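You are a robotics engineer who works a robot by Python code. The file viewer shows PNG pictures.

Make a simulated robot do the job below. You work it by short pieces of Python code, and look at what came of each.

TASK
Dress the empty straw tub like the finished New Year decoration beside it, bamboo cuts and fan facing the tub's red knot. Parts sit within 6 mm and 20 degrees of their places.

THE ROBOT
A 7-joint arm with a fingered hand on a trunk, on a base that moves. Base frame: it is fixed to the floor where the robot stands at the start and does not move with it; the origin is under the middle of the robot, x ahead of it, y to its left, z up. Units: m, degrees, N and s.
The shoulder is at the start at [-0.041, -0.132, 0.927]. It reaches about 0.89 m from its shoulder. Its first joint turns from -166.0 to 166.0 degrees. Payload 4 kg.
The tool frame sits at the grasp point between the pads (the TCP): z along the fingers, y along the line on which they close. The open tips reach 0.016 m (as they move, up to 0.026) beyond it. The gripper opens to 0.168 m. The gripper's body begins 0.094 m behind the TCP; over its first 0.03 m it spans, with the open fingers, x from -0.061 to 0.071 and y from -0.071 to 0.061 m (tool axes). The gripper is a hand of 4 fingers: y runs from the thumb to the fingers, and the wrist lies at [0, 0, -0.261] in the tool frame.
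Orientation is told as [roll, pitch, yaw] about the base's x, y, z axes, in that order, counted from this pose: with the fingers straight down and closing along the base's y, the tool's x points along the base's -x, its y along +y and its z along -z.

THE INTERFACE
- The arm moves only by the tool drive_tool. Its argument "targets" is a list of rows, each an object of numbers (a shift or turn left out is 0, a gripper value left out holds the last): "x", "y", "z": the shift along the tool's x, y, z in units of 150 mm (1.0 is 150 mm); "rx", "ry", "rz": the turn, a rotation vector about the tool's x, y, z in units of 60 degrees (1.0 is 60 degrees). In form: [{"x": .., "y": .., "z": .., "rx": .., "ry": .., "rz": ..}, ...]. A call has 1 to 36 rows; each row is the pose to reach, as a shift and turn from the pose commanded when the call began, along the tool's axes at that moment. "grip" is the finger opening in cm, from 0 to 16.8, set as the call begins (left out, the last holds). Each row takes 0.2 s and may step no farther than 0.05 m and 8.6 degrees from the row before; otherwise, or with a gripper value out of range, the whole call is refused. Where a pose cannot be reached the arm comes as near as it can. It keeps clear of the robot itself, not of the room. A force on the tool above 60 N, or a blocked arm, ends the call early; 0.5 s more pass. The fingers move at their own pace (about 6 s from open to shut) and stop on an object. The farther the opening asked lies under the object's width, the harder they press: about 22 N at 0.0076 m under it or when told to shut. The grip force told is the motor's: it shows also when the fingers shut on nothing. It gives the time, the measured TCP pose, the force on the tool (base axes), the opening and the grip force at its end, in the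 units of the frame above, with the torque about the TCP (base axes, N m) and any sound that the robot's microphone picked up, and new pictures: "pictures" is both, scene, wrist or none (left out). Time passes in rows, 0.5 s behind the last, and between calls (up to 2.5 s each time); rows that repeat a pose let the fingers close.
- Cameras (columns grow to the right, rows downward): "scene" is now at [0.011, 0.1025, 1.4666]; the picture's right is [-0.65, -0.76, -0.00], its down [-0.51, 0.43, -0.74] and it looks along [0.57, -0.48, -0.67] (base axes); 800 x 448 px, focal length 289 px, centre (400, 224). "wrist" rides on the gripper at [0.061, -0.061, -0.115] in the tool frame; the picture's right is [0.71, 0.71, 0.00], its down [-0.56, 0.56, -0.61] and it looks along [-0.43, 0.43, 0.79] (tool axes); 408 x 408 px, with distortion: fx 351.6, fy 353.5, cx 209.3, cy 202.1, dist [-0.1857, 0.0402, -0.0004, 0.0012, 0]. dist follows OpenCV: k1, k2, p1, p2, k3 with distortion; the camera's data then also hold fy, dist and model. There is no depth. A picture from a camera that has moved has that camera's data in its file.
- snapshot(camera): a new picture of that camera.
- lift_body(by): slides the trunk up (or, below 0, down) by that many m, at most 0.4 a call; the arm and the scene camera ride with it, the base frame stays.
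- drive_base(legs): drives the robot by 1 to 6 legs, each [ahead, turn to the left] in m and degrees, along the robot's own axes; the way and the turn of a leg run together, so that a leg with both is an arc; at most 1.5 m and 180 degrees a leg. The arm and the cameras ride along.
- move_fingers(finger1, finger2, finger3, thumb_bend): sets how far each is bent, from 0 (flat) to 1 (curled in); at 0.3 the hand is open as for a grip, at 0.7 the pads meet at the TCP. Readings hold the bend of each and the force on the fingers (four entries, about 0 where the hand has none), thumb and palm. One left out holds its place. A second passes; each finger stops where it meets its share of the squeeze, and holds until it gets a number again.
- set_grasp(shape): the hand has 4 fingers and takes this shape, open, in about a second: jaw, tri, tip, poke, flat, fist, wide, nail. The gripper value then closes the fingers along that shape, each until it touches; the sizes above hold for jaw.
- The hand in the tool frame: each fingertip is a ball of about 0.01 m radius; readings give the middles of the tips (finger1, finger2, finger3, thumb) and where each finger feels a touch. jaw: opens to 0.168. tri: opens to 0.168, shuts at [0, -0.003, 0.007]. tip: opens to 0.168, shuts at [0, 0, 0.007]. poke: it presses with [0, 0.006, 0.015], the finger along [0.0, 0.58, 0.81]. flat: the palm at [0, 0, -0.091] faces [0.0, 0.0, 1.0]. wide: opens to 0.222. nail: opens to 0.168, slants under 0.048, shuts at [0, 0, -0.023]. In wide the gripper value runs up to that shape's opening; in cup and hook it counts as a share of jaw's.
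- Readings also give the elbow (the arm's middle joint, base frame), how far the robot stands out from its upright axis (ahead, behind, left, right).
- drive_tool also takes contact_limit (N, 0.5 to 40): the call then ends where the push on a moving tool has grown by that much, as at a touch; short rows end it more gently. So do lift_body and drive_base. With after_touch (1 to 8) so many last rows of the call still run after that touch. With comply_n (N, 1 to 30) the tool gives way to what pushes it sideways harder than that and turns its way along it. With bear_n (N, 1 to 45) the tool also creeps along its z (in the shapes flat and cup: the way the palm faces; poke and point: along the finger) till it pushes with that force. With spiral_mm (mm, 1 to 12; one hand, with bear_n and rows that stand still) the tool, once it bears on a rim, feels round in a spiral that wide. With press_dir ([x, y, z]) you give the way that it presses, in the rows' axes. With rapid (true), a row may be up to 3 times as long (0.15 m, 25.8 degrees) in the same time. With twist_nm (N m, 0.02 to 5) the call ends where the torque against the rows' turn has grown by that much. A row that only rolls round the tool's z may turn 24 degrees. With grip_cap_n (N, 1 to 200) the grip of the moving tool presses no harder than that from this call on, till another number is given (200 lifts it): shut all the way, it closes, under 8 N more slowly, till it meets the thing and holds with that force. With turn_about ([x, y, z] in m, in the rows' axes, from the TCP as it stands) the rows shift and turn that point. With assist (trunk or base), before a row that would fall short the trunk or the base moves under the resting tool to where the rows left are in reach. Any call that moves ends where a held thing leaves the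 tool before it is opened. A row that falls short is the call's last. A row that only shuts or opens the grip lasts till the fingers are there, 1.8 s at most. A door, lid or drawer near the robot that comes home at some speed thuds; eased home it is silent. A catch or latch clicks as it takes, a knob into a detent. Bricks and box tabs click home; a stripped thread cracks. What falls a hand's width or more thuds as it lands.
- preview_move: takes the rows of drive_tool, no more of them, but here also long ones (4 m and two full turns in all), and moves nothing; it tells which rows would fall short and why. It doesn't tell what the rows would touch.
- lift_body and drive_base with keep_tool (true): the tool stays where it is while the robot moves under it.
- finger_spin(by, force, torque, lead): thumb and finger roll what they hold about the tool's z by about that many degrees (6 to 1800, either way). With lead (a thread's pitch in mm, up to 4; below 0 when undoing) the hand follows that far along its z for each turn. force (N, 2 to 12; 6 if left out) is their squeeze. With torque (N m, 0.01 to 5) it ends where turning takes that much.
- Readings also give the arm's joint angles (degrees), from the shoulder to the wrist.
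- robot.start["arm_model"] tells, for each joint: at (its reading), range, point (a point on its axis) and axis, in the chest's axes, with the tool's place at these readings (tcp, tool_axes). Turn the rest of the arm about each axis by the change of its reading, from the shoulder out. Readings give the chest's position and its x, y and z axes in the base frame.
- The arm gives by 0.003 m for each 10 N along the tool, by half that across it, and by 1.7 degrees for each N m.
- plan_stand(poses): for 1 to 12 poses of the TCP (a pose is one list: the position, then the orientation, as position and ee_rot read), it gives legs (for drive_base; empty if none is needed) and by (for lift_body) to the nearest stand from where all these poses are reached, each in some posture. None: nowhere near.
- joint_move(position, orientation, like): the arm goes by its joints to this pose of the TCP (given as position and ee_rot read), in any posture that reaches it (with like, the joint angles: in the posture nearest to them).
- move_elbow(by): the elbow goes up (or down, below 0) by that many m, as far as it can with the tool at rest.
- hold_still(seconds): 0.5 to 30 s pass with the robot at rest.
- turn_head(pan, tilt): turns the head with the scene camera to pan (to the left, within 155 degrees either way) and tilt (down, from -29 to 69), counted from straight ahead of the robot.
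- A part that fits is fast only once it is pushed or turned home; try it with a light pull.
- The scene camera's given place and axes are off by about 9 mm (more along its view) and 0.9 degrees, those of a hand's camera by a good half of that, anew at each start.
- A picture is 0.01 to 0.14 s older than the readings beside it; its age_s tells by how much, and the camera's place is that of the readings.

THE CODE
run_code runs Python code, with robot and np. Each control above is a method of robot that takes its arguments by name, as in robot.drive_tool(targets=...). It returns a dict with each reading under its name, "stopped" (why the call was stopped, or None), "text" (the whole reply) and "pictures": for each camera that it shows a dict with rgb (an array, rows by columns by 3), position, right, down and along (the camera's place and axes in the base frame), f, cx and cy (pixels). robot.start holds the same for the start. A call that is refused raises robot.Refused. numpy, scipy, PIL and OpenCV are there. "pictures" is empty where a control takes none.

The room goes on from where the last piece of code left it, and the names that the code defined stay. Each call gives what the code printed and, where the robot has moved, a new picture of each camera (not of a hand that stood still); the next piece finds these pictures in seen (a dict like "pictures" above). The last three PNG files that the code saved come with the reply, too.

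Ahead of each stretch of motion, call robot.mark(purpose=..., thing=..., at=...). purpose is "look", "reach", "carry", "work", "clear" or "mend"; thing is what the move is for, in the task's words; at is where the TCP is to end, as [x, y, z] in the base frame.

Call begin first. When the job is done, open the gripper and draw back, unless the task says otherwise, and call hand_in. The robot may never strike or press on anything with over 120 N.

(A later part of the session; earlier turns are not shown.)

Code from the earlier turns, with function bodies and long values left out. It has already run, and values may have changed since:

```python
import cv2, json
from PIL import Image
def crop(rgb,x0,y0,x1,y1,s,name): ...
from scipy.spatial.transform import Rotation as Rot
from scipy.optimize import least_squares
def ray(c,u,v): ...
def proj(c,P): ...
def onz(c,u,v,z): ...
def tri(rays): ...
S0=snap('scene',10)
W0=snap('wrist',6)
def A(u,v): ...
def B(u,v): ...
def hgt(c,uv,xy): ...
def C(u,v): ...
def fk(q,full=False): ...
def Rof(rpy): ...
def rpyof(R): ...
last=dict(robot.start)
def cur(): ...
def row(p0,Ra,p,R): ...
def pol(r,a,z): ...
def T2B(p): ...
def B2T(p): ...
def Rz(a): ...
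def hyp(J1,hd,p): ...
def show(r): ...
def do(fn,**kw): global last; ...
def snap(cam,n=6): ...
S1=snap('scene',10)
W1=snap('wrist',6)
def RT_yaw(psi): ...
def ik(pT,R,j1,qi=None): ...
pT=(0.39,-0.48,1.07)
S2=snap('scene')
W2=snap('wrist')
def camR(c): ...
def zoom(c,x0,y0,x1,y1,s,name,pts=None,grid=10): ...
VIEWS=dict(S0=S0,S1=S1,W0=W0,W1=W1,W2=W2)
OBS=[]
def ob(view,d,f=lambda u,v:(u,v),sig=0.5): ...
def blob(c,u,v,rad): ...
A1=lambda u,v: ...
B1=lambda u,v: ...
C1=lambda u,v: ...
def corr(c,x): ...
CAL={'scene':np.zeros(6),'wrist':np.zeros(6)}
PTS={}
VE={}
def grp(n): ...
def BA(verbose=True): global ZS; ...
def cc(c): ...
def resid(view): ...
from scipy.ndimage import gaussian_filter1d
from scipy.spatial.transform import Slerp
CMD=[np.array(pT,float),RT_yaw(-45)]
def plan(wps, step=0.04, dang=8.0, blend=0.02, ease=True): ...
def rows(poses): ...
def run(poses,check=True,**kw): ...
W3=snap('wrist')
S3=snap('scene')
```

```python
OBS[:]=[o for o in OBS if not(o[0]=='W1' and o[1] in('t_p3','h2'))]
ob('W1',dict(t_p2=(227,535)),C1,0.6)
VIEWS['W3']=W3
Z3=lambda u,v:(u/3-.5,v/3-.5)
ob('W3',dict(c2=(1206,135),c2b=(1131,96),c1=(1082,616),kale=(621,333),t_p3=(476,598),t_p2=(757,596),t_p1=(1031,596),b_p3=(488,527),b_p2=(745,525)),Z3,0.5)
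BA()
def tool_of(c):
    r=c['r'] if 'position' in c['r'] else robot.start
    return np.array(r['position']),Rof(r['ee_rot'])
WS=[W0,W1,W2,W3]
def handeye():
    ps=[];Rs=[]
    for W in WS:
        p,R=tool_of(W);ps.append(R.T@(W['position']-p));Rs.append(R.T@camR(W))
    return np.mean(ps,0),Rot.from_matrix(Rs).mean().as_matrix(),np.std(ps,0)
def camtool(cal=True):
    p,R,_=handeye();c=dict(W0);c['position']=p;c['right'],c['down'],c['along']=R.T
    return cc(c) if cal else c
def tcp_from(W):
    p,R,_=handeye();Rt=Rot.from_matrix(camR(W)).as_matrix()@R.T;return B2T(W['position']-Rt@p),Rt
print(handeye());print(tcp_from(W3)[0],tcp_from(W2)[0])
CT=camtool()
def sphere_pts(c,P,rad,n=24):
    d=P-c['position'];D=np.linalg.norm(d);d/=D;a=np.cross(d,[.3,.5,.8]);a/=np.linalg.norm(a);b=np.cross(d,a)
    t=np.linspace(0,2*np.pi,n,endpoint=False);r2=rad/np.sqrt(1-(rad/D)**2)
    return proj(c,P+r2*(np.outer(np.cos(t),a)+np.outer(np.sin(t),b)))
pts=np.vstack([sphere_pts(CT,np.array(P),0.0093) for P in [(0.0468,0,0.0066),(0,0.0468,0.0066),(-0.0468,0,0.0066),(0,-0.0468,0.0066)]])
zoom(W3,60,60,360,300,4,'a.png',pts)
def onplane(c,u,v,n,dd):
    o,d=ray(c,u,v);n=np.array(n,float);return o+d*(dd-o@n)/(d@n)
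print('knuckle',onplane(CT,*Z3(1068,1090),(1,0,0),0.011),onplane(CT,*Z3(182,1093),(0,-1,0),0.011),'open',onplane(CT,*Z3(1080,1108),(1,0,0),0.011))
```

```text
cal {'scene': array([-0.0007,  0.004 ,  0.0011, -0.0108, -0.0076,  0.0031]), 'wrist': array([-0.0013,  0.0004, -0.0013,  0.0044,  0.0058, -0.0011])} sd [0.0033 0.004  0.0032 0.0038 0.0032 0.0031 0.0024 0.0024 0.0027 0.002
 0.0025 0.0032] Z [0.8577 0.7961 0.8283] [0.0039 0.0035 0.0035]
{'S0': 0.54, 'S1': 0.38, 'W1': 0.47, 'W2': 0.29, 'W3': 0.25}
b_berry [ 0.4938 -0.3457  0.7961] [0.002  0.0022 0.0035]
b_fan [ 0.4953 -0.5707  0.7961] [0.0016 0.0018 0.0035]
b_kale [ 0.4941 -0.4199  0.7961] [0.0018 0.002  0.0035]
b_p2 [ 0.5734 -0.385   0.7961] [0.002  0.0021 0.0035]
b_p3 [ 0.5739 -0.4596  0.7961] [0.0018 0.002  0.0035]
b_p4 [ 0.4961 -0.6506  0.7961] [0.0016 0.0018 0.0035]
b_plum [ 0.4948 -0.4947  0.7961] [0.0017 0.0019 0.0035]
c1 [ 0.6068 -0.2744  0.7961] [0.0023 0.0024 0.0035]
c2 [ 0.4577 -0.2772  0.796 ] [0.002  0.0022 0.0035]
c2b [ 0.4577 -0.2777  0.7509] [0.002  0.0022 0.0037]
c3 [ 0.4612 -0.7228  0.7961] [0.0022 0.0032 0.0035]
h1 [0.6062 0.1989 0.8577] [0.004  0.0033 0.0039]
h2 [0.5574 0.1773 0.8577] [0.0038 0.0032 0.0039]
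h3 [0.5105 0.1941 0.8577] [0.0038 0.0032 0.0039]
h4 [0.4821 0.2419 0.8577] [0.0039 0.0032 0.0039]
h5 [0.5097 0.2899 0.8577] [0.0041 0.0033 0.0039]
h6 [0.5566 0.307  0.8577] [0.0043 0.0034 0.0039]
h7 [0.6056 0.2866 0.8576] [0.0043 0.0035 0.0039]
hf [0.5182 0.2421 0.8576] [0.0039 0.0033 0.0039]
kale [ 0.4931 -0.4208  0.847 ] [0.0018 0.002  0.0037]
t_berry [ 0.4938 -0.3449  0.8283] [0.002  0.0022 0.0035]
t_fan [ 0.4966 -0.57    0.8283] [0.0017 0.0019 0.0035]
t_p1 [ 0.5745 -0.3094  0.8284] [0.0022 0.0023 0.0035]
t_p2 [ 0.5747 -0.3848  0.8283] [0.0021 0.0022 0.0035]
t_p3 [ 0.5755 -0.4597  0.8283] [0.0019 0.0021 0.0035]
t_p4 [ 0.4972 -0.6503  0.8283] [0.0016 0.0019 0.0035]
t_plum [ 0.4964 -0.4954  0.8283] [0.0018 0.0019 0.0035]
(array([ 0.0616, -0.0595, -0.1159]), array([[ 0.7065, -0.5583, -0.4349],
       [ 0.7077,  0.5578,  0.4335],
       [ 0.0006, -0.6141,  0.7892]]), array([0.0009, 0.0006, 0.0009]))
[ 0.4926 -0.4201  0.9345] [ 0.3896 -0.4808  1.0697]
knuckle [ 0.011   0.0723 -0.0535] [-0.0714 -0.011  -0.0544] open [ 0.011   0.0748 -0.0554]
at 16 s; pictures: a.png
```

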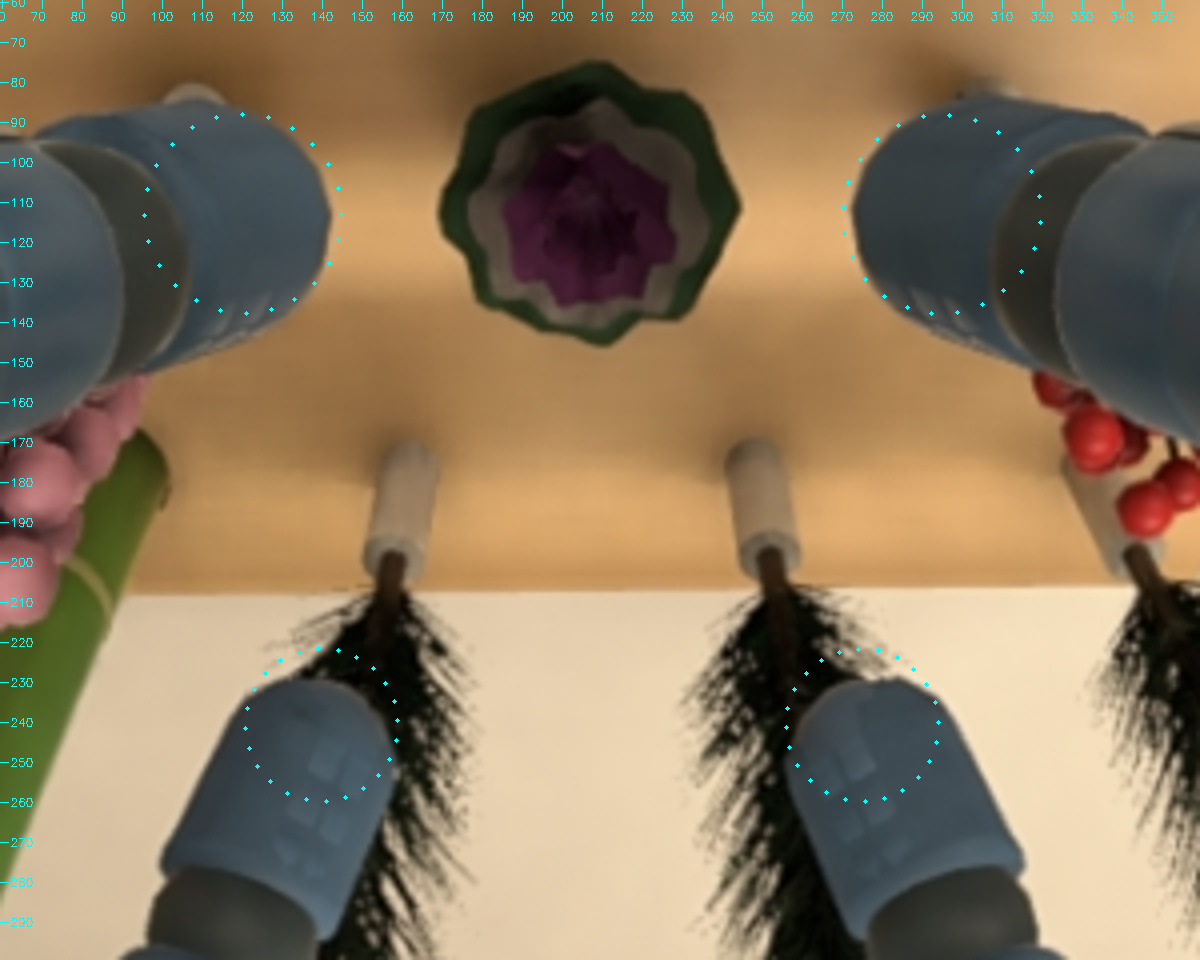

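```python
robot.mark(purpose='reach',thing='ornamental kale in the rack',at=T2B((0.4935,-0.4207,0.850)).tolist())
r=run(plan([((0.4935,-0.4207,0.850),-45)],step=0.015),grip=6.0)
W4=snap('wrist');WS.append(W4)
zoom(W4,0,0,408,408,3,'a.png',grid=20)
print(proj(cc(W4),T2B(PTS['kale'])),proj(CT,[0,0,0.003]),tcp_from(W4)[0])
```

```text
stop: None | t 17.6 | T [ 0.4941 -0.4204  0.8496] rot [0.0, 0.2, -68.6] | F [0.6, -0.1, -0.1] M [0.0, 0.02, 0.02] | gap 0.0594 gf 0.1 ff [0.0, 0.1, 0.0, 0.0, 0.0, 0.0] | q [103.6, -76.4, 31.8, 107.8, -0.1, 40.6, -62.0] | base [0.0149, -0.1711, -13.6] chest z 1.1009
   extra: {"joints allow a turn about the tool's z of": [230.0, -110.0]}
   cmd [ 0.4935 -0.4207  0.85  ] err [ 0.0006  0.0003 -0.0004]
[207.764  187.8924] [207.3681 189.6207] [ 0.494  -0.4209  0.85  ]
at 18 s; pictures: scene, wrist, a.png
```

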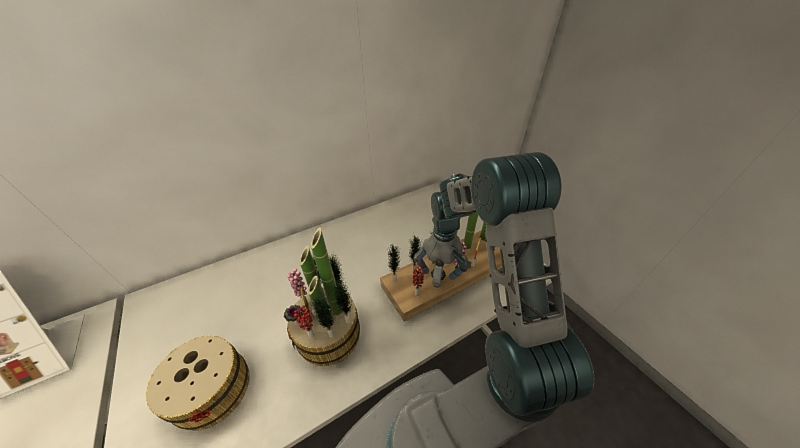

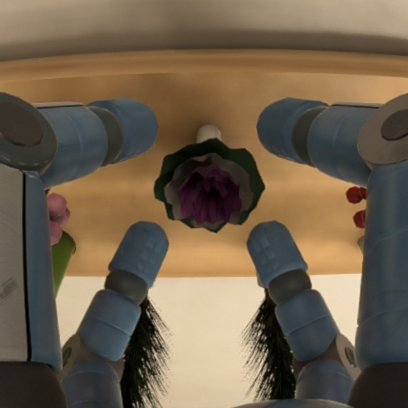

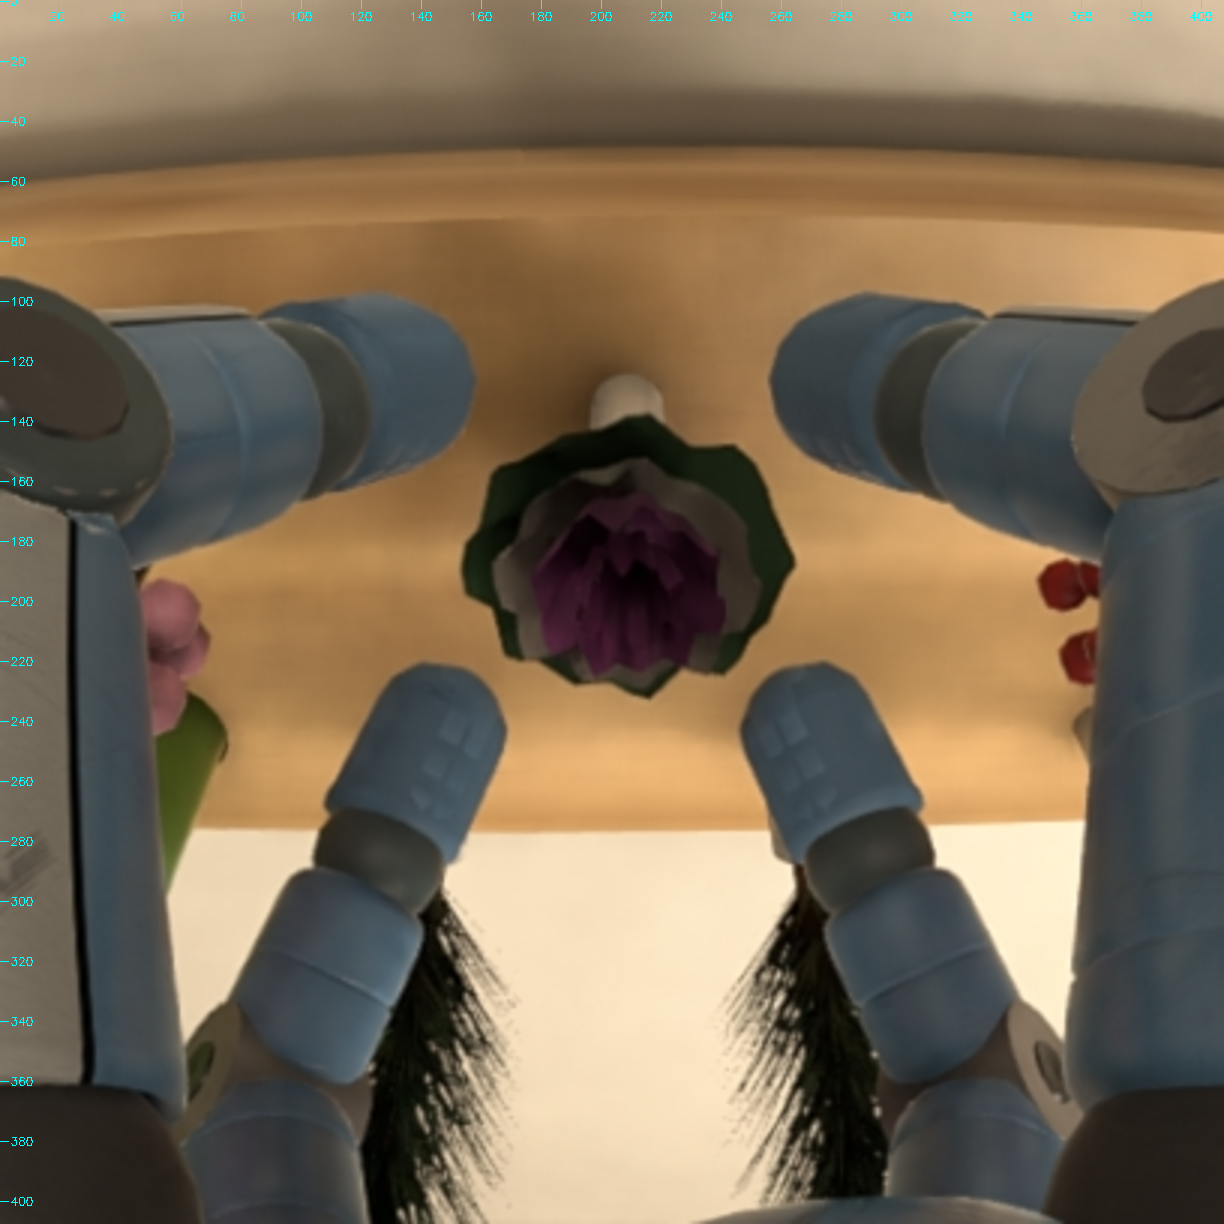

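```python
def shut(cap,n=2,grip=0):
    r=do('drive_tool',targets=[{}]*n,grip=grip,grip_cap_n=cap);print(r['fingertips'],r['bend']);return r
try:
    r=shut(8)
except robot.Refused as e:
    print(e)
    def shut(cap,n=2,grip=0):
        r=do('drive_tool',targets=[{'z':0}]*n,grip=grip,grip_cap_n=cap);print(r['fingertips'],r['bend']);return r
    r=shut(8)
print(r['text'])
W5=snap('wrist')
zoom(W5,100,70,320,290,5,'a.png',grid=20)
```

```text
stop: None | t 19.2 | T [ 0.4947 -0.4202  0.8525] rot [0.2, 0.0, -68.7] | F [0.8, 1.0, 7.1] M [-0.01, 0.01, 0.02] | gap 0.0358 gf 4.8 ff [2.0, 2.9, 1.9, 0.1, 3.4, 0.0] | q [103.7, -76.4, 31.4, 107.8, -0.1, 40.8, -62.0] | base [0.0149, -0.1711, -13.5] chest z 1.101
   extra: {'mean force': [-0.18, 0.05, 2.46], 'touch': [[0.0181, -0.0004, 0.0105], [0.0003, 0.0213, 0.0105], [-0.0203, 0.0, 0.0115], [-0.0001, -0.0171, 0.0109]], "joints allow a turn about the tool's z of": [230.0, -110.0]}
[[0.0244, 0.0004, 0.0047], [0.0008, 0.0262, 0.0048], [-0.025, 0.0001, 0.0058], [0.0004, -0.0217, 0.0048]] [0.64, 0.63, 0.63, 0.63]
time: 19.2
position: [0.2861, -0.5826, 0.8525]
ee_rot: [0.2, 0.0, -68.7]
wrist_force: [0.8, 1.0, 7.1]
mean force: [-0.18, 0.05, 2.46]
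wrist_torque: [-0.01, 0.01, 0.02]
finger_gap: 0.0358
gripper_force: 4.8
shape: jaw
bend: [0.64, 0.63, 0.63, 0.63]
finger forces: [2.0, 2.9, 1.9, 0.1, 3.4, 0.0]
fingertips: [[0.0244, 0.0004, 0.0047], [0.0008, 0.0262, 0.0048], [-0.025, 0.0001, 0.0058], [0.0004, -0.0217, 0.0048]]
touch: [[0.0181, -0.0004, 0.0105], [0.0003, 0.0213, 0.0105], [-0.0203, 0.0, 0.0115], [-0.0001, -0.0171, 0.0109]]
joint angles: [103.7, -76.4, 31.4, 107.8, -0.1, 40.8, -62.0]
elbow: [0.1238, -0.4429, 1.3083]
joints allow a turn about the tool's z of: [230.0, -110.0]
trunk travel left (down, up): [-0.586, 0.004]
robot x, y, heading: [0.0149, -0.1711, -13.5]
stands out: [0.429, 0.262, 0.267, 0.404]
chest position: [0.0141, -0.1736, 1.101]
chest axes: [[0.9726, -0.2326, 0.0003], [0.2326, 0.9726, -0.0002], [-0.0002, 0.0002, 1.0]]
head pan, tilt: [-40.4, 41.8]
at 19 s; pictures: scene, wrist, a.png
```

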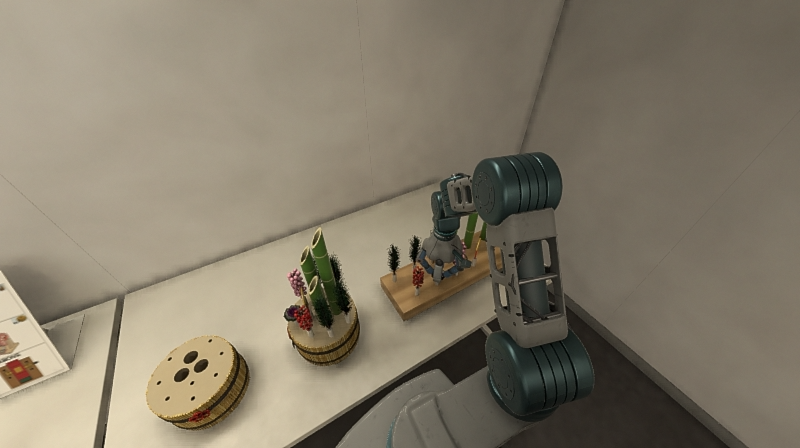

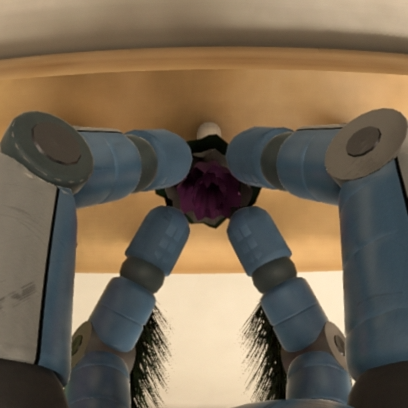

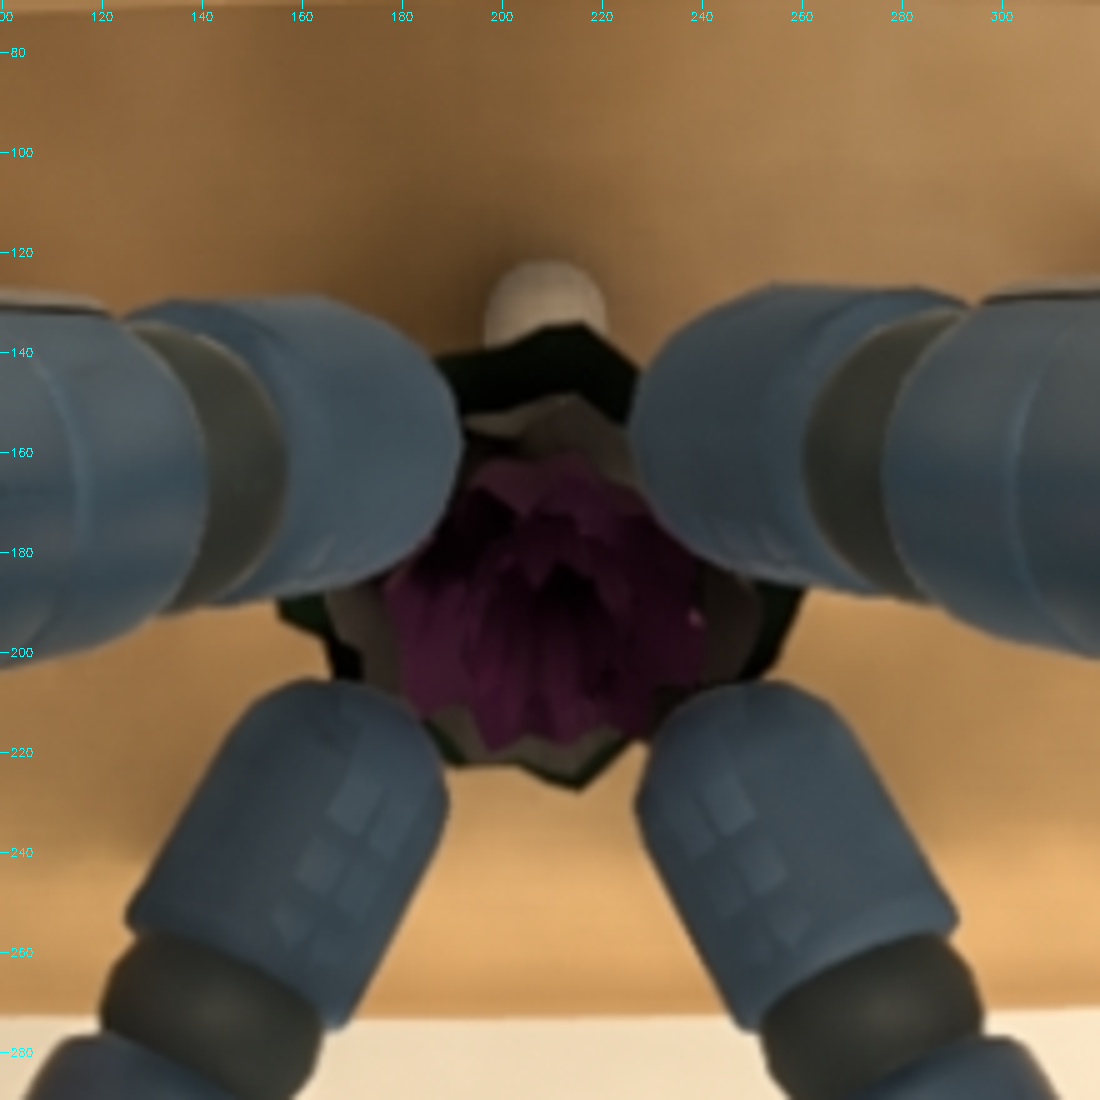

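```python
from scipy.ndimage import map_coordinates
TIPOBS=[]
def tip_edges(W,rad):
    g=W['rgb'].astype(float);out=[]
    for dvec in [(1,0),(0,1),(-1,0),(0,-1)]:
        P=np.array([dvec[0]*rad,dvec[1]*rad,0.0067]);K=np.array([dvec[0]*.071,dvec[1]*.071,-.054])
        c0=proj(CT,P+[0,0,-.003]);dr=c0-proj(CT,P+[0,0,-.003]+0.1*(K-P));a0=np.arctan2(dr[1],dr[0])
        for a in a0+np.radians(np.linspace(-65,65,11)):
            s=np.arange(8,36,.1);u=c0[0]+s*np.cos(a);v=c0[1]+s*np.sin(a)
            if u.min()<1 or v.min()<1 or u.max()>406: continue
            pr=map_coordinates(g[:,:,0],[v,u],order=1);d=gaussian_filter1d(pr,6,order=1);i=d.argmax()
            if d[i]>1.0: out.append((P,np.array([u[i],v[i]])))
    return out
for W,rad in ((W2,.0932),(W3,.0468),(W4,.0392)): TIPOBS+=tip_edges(W,rad)
C0=camtool(False)
TR=np.array([camR(C0).T@ray(C0,*uv)[1] for P,uv in TIPOBS]);TP=np.array([P for P,uv in TIPOBS])
def tipres(x,rad):
    c=corr(C0,x);d=TR@camR(c).T
    return np.linalg.norm(np.cross(TP-c['position'],d),axis=1)-rad
s=least_squares(lambda x:np.r_[tipres(x[:6],x[6])/.0003,x[:3]/.004,x[3:6]/.006],np.r_[np.zeros(6),.0093],x_scale=.001,loss='soft_l1')
print(len(TIPOBS),s.x,np.std(tipres(s.x[:6],s.x[6])),corr(C0,s.x[:6])['position'],np.sqrt(np.diag(np.linalg.inv(s.jac.T@s.jac))))
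```

```text
114 [-0.0007 -0.0013  0.007   0.0125  0.003  -0.0015  0.0098] 0.002354785441078247 [ 0.0587 -0.0579 -0.1097] [0.0003 0.0004 0.0003 0.0022 0.0023 0.0015 0.0001]
at 19 s; pictures: none, as the robot has not moved
```

```python
e=tipres(s.x[:6],s.x[6]);print(np.round(e*1000,1));k=abs(e)<.0008;TR=TR[k];TP=TP[k]
def BA(verbose=True):
    global ZS,CT,C0
    C0=camtool(False)
    names=sorted({o[1] for o in OBS});vs=sorted({o[0] for o in OBS});Z0=[0.852,0.79,0.822]
    P0=[]
    for n in names:
        o=[o for o in OBS if o[1]==n][-1]
        P0.append(T2B(PTS[n]) if n in PTS else onz(VIEWS[o[0]],*o[2],Z0[grp(n)] if grp(n) is not None else 0.85))
    nv=len(vs)
    idx={v:([names.index(o[1]) for o in OBS if o[0]==v],np.array([o[2] for o in OBS if o[0]==v]),np.array([o[3] for o in OBS if o[0]==v])) for v in vs}
    def res(x,split=False):
        cal={'scene':x[:6],'wrist':x[6:12]};Z=x[12:15];ve=x[16:16+6*nv].reshape(-1,6);P=x[16+6*nv:].reshape(-1,3)
        out=[]
        for i,v in enumerate(vs):
            c=corr(VIEWS[v],cal[VIEWS[v]['cam']]+ve[i]);I,uv,sg=idx[v]
            out.append(((proj(c,P[I])-uv)/sg[:,None]).ravel())
        if split: return out
        out+=[x[:3]/[.005,.005,.009],x[3:6]/.01,x[6:9]/[.003,.003,.005],x[9:12]/.006,(ve/np.array([.0004]*3+[.0008]*3)).ravel(),tipres(x[6:12],x[15])/.0008]
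        out.append(np.array([(P[i,2]-Z[grp(n)])/.0002 for i,n in enumerate(names) if grp(n) is not None]))
        return np.concatenate(out)
    s=least_squares(res,np.r_[CAL['scene'],CAL['wrist'],Z0,.0095,np.zeros(6*nv),np.ravel(P0)],x_scale=.001,loss='soft_l1',f_scale=2)
    x=s.x;CAL['scene']=x[:6];CAL['wrist']=x[6:12];ZS=x[12:15];P=x[16+6*nv:].reshape(-1,3)
    sd=np.sqrt(np.diag(np.linalg.inv(s.jac.T@s.jac)))
    for i,n in enumerate(names): PTS[n]=B2T(P[i])
    for i,v in enumerate(vs): VE[v]=x[16+6*i:22+6*i]
    CT=camtool()
    print('cal',CAL,'sd',sd[:12],'Z',ZS,sd[12:15],'tip r',x[15],'cam in tool',CT['position']);print({v:round(float(np.sqrt(np.mean(r**2))),2) for v,r in zip(vs,res(x,True))})
    if verbose:
        for i,n in enumerate(names): print(n,PTS[n],end='; ')
        print()
VIEWS['W4']=W4;ob('W4',dict(kale=(209,185),b_kale=(208.4,135.3)),sig=0.8)
BA()
```

```text
[ 0.3  0.1  0.3  0.1  0.1  8.3  0.2  0.1  0.1  0.1 -0.  -0.1 -0.2  0.2
  0.2  0.3  2.8  4.3  6.7 10.7 -0.5 -0.6  0.2  0.1  0.3 -0.1 -0.   0.1
  0.   0.1 -0.2 -0.2 -0.2 -0.3 -0.1 -0.  -0.   0.   0.1  0.1  0.2  3.3
  5.3  8.2  2.8  2.  -0.8 -0.6 -0.  -0.  -0.2 -0.2  0.4  1.6  8.   8.
  7.7  7.5  6.5  3.1 -0.1 -0.  -0.1  0.   0.   0.2  0.   0.1  0.2  0.3
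  0.  -0.  -0.1 -0.1 -0.1  0.1  0.   0.1  0.1  0.1  0.2 -0.6 -0.7 -0.8
 -0.9 -0.8 -0.9 -1.  -1.  -0.8 -0.1 -0.1 -0.3 -0.4 -0.9 -1.2 -1.  -0.9
 -0.9 -0.9 -0.7 -0.6 -0.4  0.1  0.1  0.   0.2 -0.   0.1 -0.1 -0.3 -0.3
 -0.1 -0.1]
cal {'scene': array([-0.0039,  0.0074,  0.0085, -0.0129, -0.0056,  0.003 ]), 'wrist': array([-0.0008, -0.0021,  0.007 ,  0.0076,  0.0029,  0.0005])} sd [0.003  0.0035 0.0025 0.004  0.0028 0.0026 0.0003 0.0003 0.0006 0.0016
 0.0015 0.0018] Z [0.846  0.7867 0.8188] [0.0021 0.0014 0.0016] tip r 0.009759588986723902 cam in tool [ 0.0591 -0.0583 -0.1092]
{'S0': 0.57, 'S1': 0.38, 'W1': 0.47, 'W2': 0.36, 'W3': 0.26, 'W4': 0.73}
b_berry [ 0.4964 -0.3456  0.7867]; b_fan [ 0.4975 -0.571   0.7867]; b_kale [ 0.4973 -0.4202  0.7867]; b_p2 [ 0.576  -0.3852  0.7867]; b_p3 [ 0.5764 -0.46    0.7867]; b_p4 [ 0.4981 -0.6512  0.7867]; b_plum [ 0.4971 -0.4948  0.7867]; c1 [ 0.6096 -0.2746  0.7867]; c2 [ 0.4604 -0.2767  0.7866]; c2b [ 0.4603 -0.2774  0.7415]; c3 [ 0.4634 -0.7233  0.7867]; h1 [0.6115 0.2001 0.846 ]; h2 [0.5625 0.1785 0.846 ]; h3 [0.5155 0.1955 0.846 ]; h4 [0.4871 0.2436 0.846 ]; h5 [0.5148 0.2917 0.846 ]; h6 [0.5619 0.3089 0.846 ]; h7 [0.6109 0.2882 0.846 ]; hf [0.5232 0.2437 0.846 ]; kale [ 0.4961 -0.4206  0.8367]; t_berry [ 0.4967 -0.3447  0.8188]; t_fan [ 0.499  -0.5704  0.8188]; t_p1 [ 0.5775 -0.3093  0.8188]; t_p2 [ 0.5776 -0.3849  0.8188]; t_p3 [ 0.5782 -0.46    0.8188]; t_p4 [ 0.4994 -0.651   0.8188]; t_plum [ 0.4989 -0.4955  0.8188];
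at 19 s; pictures: none, as the robot has not moved
```

```python
g=(0.4965,-0.4203,0.8375)
robot.mark(purpose='reach',thing='ornamental kale in the rack',at=T2B(g).tolist())
r=run([tuple(CMD)]+plan([(g,-45)],step=0.015),grip=5.2,grip_cap_n=200)
W6=snap('wrist');WS.append(W6)
r=shut(8,3)
W7=snap('wrist')
a=zoom(W6,120,90,300,290,4,None,grid=20);b=zoom(W7,120,90,300,290,4,None,grid=20);Image.fromarray(np.hstack([a,b])).save('a.png')
```

```text
stop: None | t 21.9 | T [ 0.4966 -0.4201  0.8362] rot [-0.1, 0.2, -68.7] | F [0.6, -0.2, 0.2] M [0.01, -0.01, -0.02] | gap 0.0519 gf 0.1 ff [0.0, 0.0, 0.0, 0.0, 0.0, 0.0] | q [103.0, -75.8, 33.7, 107.8, -0.1, 38.7, -61.9] | base [0.0149, -0.1711, -13.6] chest z 1.1009
   extra: {"joints allow a turn about the tool's z of": [240.0, -110.0]}
   cmd [ 0.4965 -0.4203  0.8375] err [ 0.0001  0.0002 -0.0013]
stop: None | t 24.9 | T [ 0.4963 -0.4201  0.8358] rot [-0.1, 0.2, -68.7] | F [-1.3, 0.1, 0.4] M [0.05, 0.0, -0.01] | gap 0.0094 gf 5.6 ff [4.3, 6.3, 4.6, 0.1, 6.1, 0.0] | q [103.0, -75.8, 33.7, 107.8, -0.1, 38.6, -61.9] | base [0.0149, -0.1711, -13.6] chest z 1.1009
   extra: {'mean force': [-0.02, 0.15, 0.06], 'touch': [[0.0046, -0.0003, 0.0057], [-0.0011, 0.0074, 0.0069], [-0.0083, -0.0003, 0.0049], [-0.0011, -0.0064, 0.0061]], "joints allow a turn about the tool's z of": [240.0, -110.0]}
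[[0.0117, -0.0001, 0.0065], [-0.0002, 0.0137, 0.007], [-0.0159, 0.0004, 0.0058], [-0.0004, -0.0146, 0.0068]] [0.69, 0.68, 0.67, 0.68]
at 25 s; pictures: scene, wrist, a.png
```

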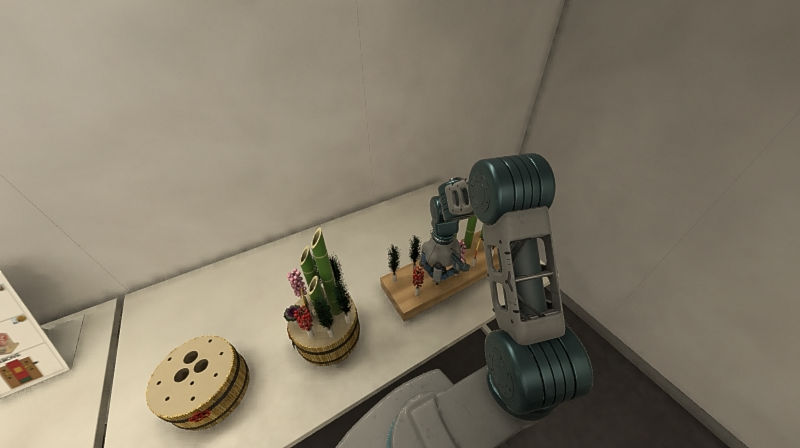

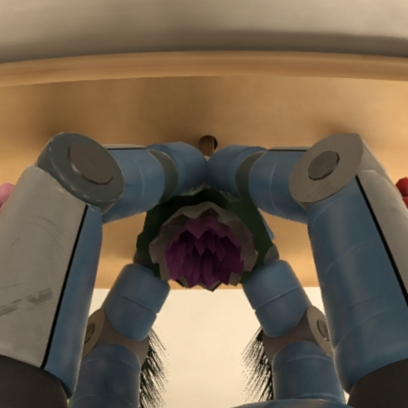

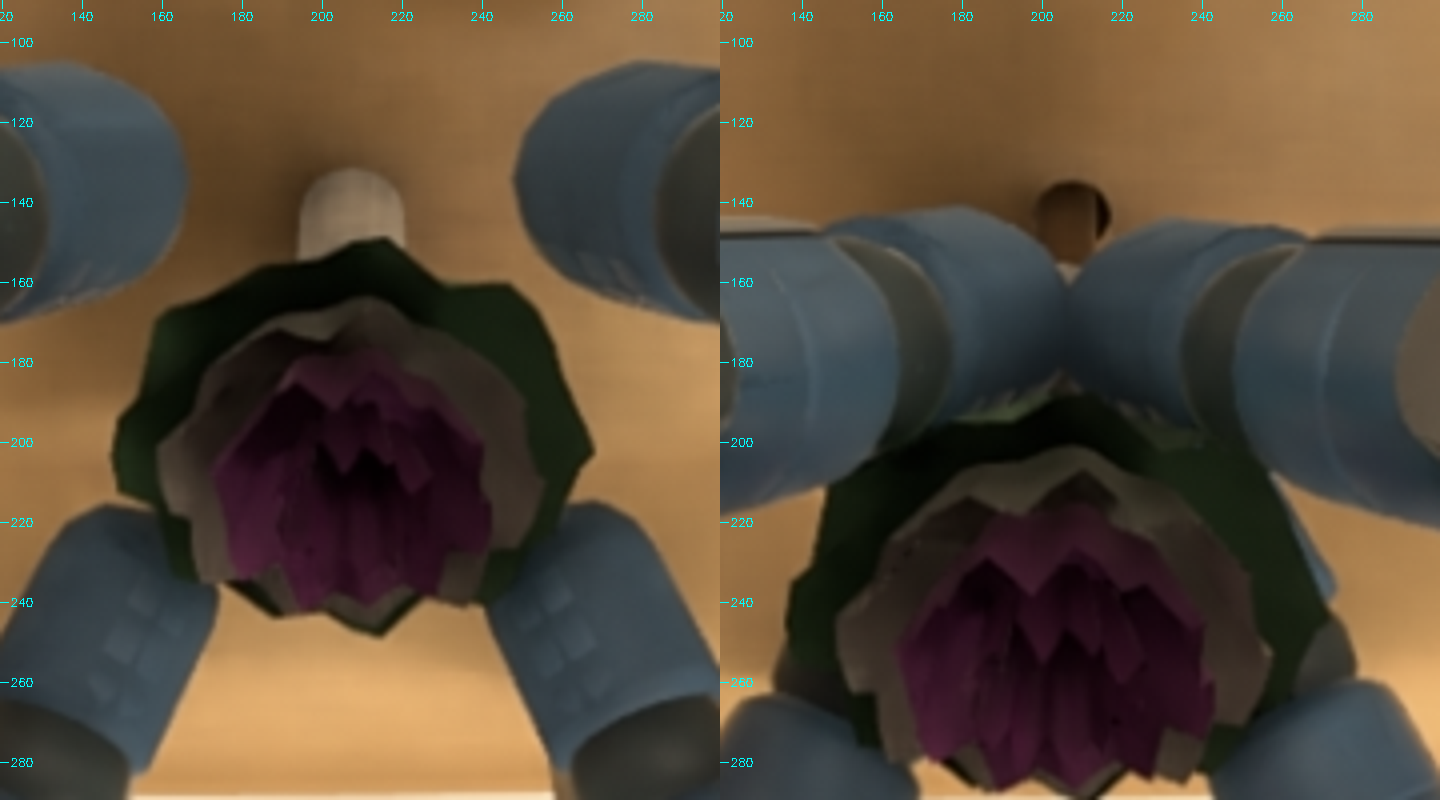

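```python
robot.mark(purpose='carry',thing='ornamental kale',at=T2B((0.487,0.2436,0.88)).tolist())
r=run(plan([((0.4965,-0.4203,0.885),-45)],step=0.015))
W8=snap('wrist');WS.append(W8);S8=snap('scene')
print(r['fingertips'])
zoom(W8,160,85,260,185,9,'a.png');zoom(S8,405,230,475,300,12,'b.png')
```

```text
stop: None | t 26.4 | T [ 0.4966 -0.4193  0.8838] rot [-0.1, 0.1, -68.7] | F [-0.5, 0.7, 0.2] M [0.01, -0.01, -0.01] | gap 0.0094 gf 6.1 ff [4.1, 6.4, 4.5, 0.1, 6.0, 0.0] | q [102.3, -75.0, 26.6, 107.8, -0.1, 45.8, -62.0] | base [0.0149, -0.1711, -13.6] chest z 1.1009
   extra: {'touch': [[0.0046, 0.0001, 0.0058], [-0.0011, 0.0067, 0.0063], [-0.0087, -0.0004, 0.0047], [-0.0014, -0.0054, 0.0058]], "joints allow a turn about the tool's z of": [240.0, -110.0]}
   cmd [ 0.4965 -0.4203  0.885 ] err [ 0.0001  0.001  -0.0012]
[[0.0117, -0.0001, 0.0065], [-0.0002, 0.0137, 0.007], [-0.0159, 0.0004, 0.0058], [-0.0004, -0.0146, 0.0068]]
at 26 s; pictures: scene, wrist, a.png, b.png
```

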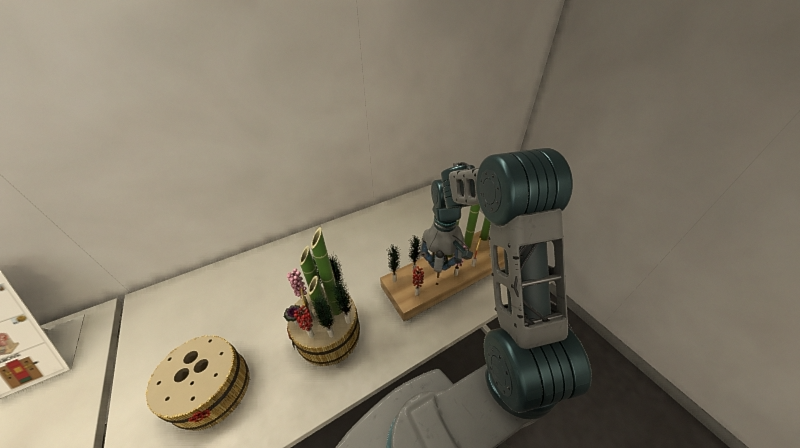

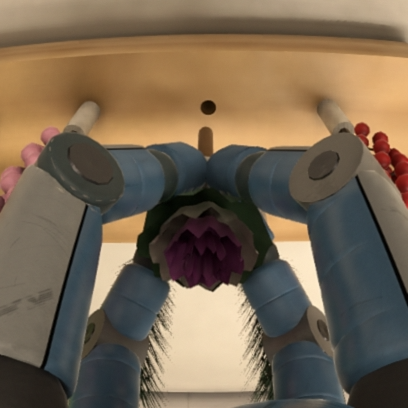

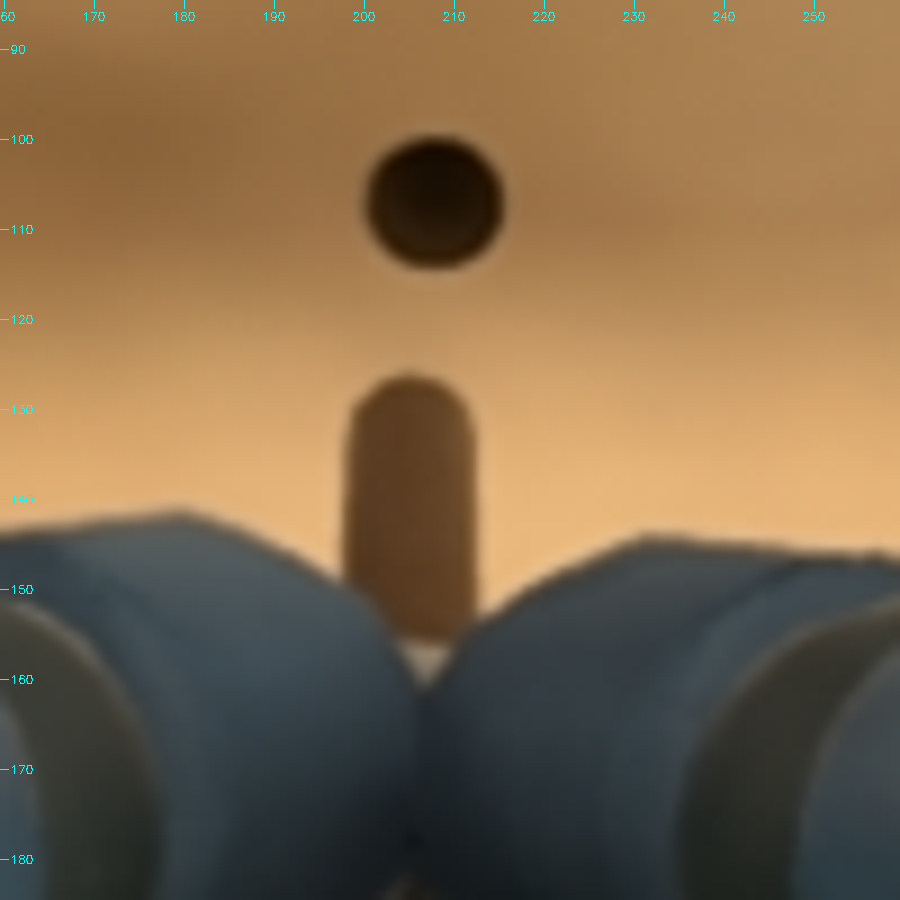

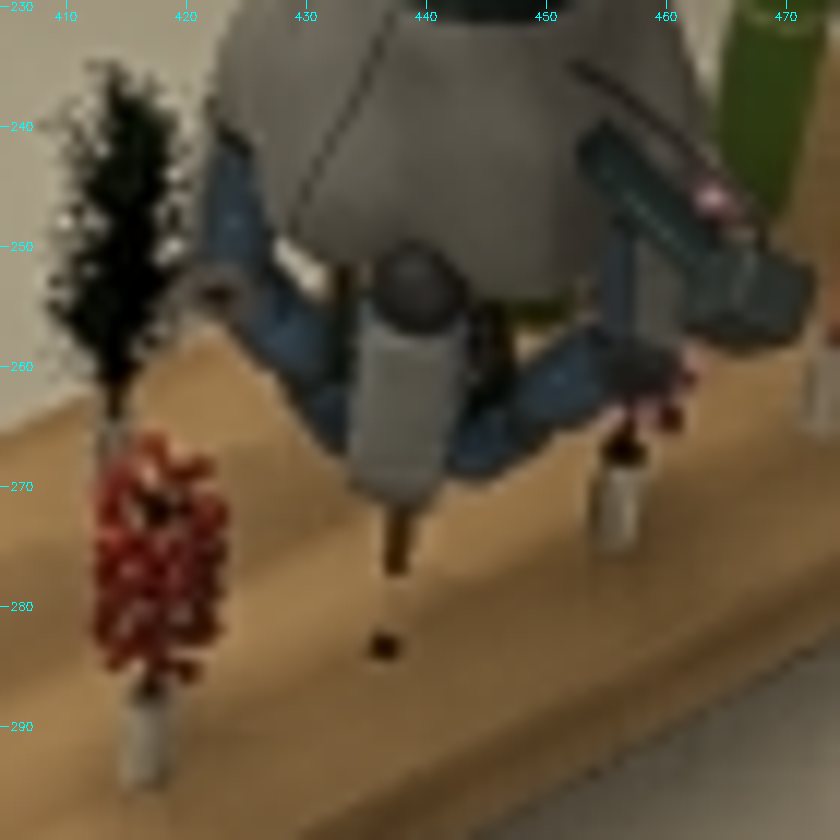

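```python
def hole(c,u,v,r0,r1,skip=None,z=None):
    # edge points of a dark hole -> circle fitted on the level plane -> pixel of its centre, radius
    g=c['rgb'].astype(float)[:,:,:2].mean(2);c2=cc(c)
    for it in range(2):
        E=[]
        for a in np.radians(np.arange(0,360,10)):
            if skip and skip[0]<np.degrees(a)<skip[1]: continue
            s=np.arange(r0,r1,.1);pr=map_coordinates(g,[v+s*np.sin(a),u+s*np.cos(a)],order=3);i=gaussian_filter1d(pr,4,order=1).argmax()
            E.append(onz(c2,u+s[i]*np.cos(a),v+s[i]*np.sin(a),z)[:2])
        E=np.array(E);f=least_squares(lambda x:(np.linalg.norm(E-x[:2],axis=1)-x[2])*1e4,np.r_[E.mean(0),np.linalg.norm(E-E.mean(0),axis=1).mean()],loss='cauchy')
        u,v=proj(c2,np.r_[f.x[:2],z])
    return (u,v),f.x[2],B2T(np.r_[f.x[:2],z]),np.median(abs(f.fun))/10
h=hole(W8,208,107,4,12,z=ZS[1]);print(h)
VIEWS.update(W8=W8,S8=S8,W6=W6)
ob('W8',dict(b_kale=h[0]),sig=0.3);ob('S8',dict(b_kale=blob(S8,436.5,283.4,2.5)),sig=0.15);ob('W6',dict(b_kale=(207.6,143.2)),sig=1)
BA()
P,e=tri([ray(cc(W8),205.2,133),ray(corr(S8,CAL['scene']+VE['S8']),437.4,276.2)]);print(B2T(P),e)
pt,Rt=tcp_from(W8);print(pt,Rt.T@(P-T2B(pt)))
for z in(.055,.06,.065): print(onplane(CT,205.2,133,(0,0,1),z))
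for W in (W3,W4,W6,W8): print(tcp_from(W)[0],rpyof(tcp_from(W)[1]),B2T(W['r']['position']))
```

```text
((np.float64(207.83999750444568), np.float64(107.23777577116405)), np.float64(0.004811196410899122), array([ 0.4969, -0.4209,  0.7867]), np.float64(0.03149072290461411))
cal {'scene': array([-0.0041,  0.0076,  0.0089, -0.0127, -0.0058,  0.0034]), 'wrist': array([-0.0003, -0.0021,  0.0075,  0.0075,  0.0022,  0.0007])} sd [0.0029 0.0035 0.0024 0.0039 0.0028 0.0025 0.0003 0.0003 0.0006 0.0015
 0.0015 0.0017] Z [0.8457 0.7865 0.8184] [0.002  0.0014 0.0015] tip r 0.009757226792400844 cam in tool [ 0.0592 -0.0583 -0.1092]
{'S0': 0.58, 'S1': 0.38, 'S8': 0.11, 'W1': 0.47, 'W2': 0.37, 'W3': 0.25, 'W4': 0.75, 'W6': 0.24, 'W8': 0.21}
b_berry [ 0.4967 -0.3455  0.7865]; b_fan [ 0.4976 -0.5708  0.7865]; b_kale [ 0.4974 -0.4203  0.7865]; b_p2 [ 0.5762 -0.3851  0.7865]; b_p3 [ 0.5766 -0.4598  0.7865]; b_p4 [ 0.4982 -0.651   0.7865]; b_plum [ 0.4973 -0.4946  0.7865]; c1 [ 0.6098 -0.2745  0.7865]; c2 [ 0.4607 -0.2766  0.7865]; c2b [ 0.4607 -0.2772  0.7411]; c3 [ 0.4636 -0.7229  0.7865]; h1 [0.6121 0.2003 0.8457]; h2 [0.5631 0.1787 0.8457]; h3 [0.5161 0.1957 0.8457]; h4 [0.4877 0.2438 0.8457]; h5 [0.5154 0.2919 0.8457]; h6 [0.5625 0.3091 0.8457]; h7 [0.6115 0.2884 0.8457]; hf [0.5238 0.2439 0.8457]; kale [ 0.4964 -0.4204  0.8363]; t_berry [ 0.497  -0.3446  0.8184]; t_fan [ 0.4992 -0.5702  0.8184]; t_p1 [ 0.5779 -0.3092  0.8185]; t_p2 [ 0.5779 -0.3848  0.8184]; t_p3 [ 0.5785 -0.4599  0.8184]; t_p4 [ 0.4997 -0.6508  0.8184]; t_plum [ 0.4992 -0.4953  0.8185]; 
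[ 0.4993 -0.4219  0.8199] [0.0007423495303403739, 0.0007423495303405755]
[ 0.4955 -0.4208  0.8849] [-0.0037  0.002   0.065 ]
[ 0.0004 -0.0021  0.055 ]
[-0.0014 -0.0004  0.06  ]
[-0.0032  0.0014  0.065 ]
[ 0.493  -0.4196  0.9341] [ -0.0374   0.1218 -68.602 ] [ 0.4937 -0.4201  0.9335]
[ 0.4943 -0.4205  0.8496] [  0.0955   0.1287 -68.5796] [ 0.4941 -0.4204  0.8496]
[ 0.4962 -0.4204  0.8368] [ -0.0453   0.1615 -68.6693] [ 0.4966 -0.4201  0.8362]
[ 0.4955 -0.4208  0.8849] [ -0.0747   0.1556 -68.6725] [ 0.4966 -0.4193  0.8838]
at 26 s; pictures: none, as the robot has not moved
```

```python
poses=plan([((0.49,-0.42,0.97),-45),((0.40,-0.33,1.05),-45),((0.385,-0.1,1.06),-45),((0.41,0.08,1.05),-45),((0.486,0.245,0.99),-45),((0.486,0.245,0.935),-45)],step=0.04,blend=0.03)
print(len(poses))
r=run(poses)
W9=snap('wrist');WS.append(W9);S9=snap('scene')
print(tcp_from(W9)[0],r['elbow'])
HN=['h1','h2','h3','h4','h5','h6','h7','hf']
zoom(W9,90,40,330,200,5,'a.png',[proj(cc(W9),T2B(PTS[n])) for n in HN]);zoom(S9,60,250,300,448,5,'b.png')
```

```text
25
stop: None | t 31.9 | T [0.4849 0.2461 0.9339] rot [-0.2, 0.1, -68.7] | F [-0.3, -0.2, -0.1] M [-0.05, 0.0, -0.02] | gap 0.0102 gf 5.7 ff [5.2, 6.0, 4.9, 0.1, 6.0, 0.0] | q [33.4, -90.3, 45.3, 65.1, -0.4, 69.5, 22.5] | base [0.0149, -0.1711, -13.6] chest z 1.1027
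   extra: {'touch': [[0.0052, 0.0006, 0.005], [-0.0014, 0.0068, 0.0058], [-0.0076, 0.0001, 0.0058], [-0.0018, -0.0061, 0.0049]], "joints allow a turn about the tool's z of": [150.0, -190.0]}
   cmd [0.486 0.245 0.935] err [-0.0011  0.0011 -0.0011]
[0.4833 0.2448 0.9344] [0.3397, -0.1604, 1.2636]
at 32 s; pictures: scene, wrist, a.png, b.png
```

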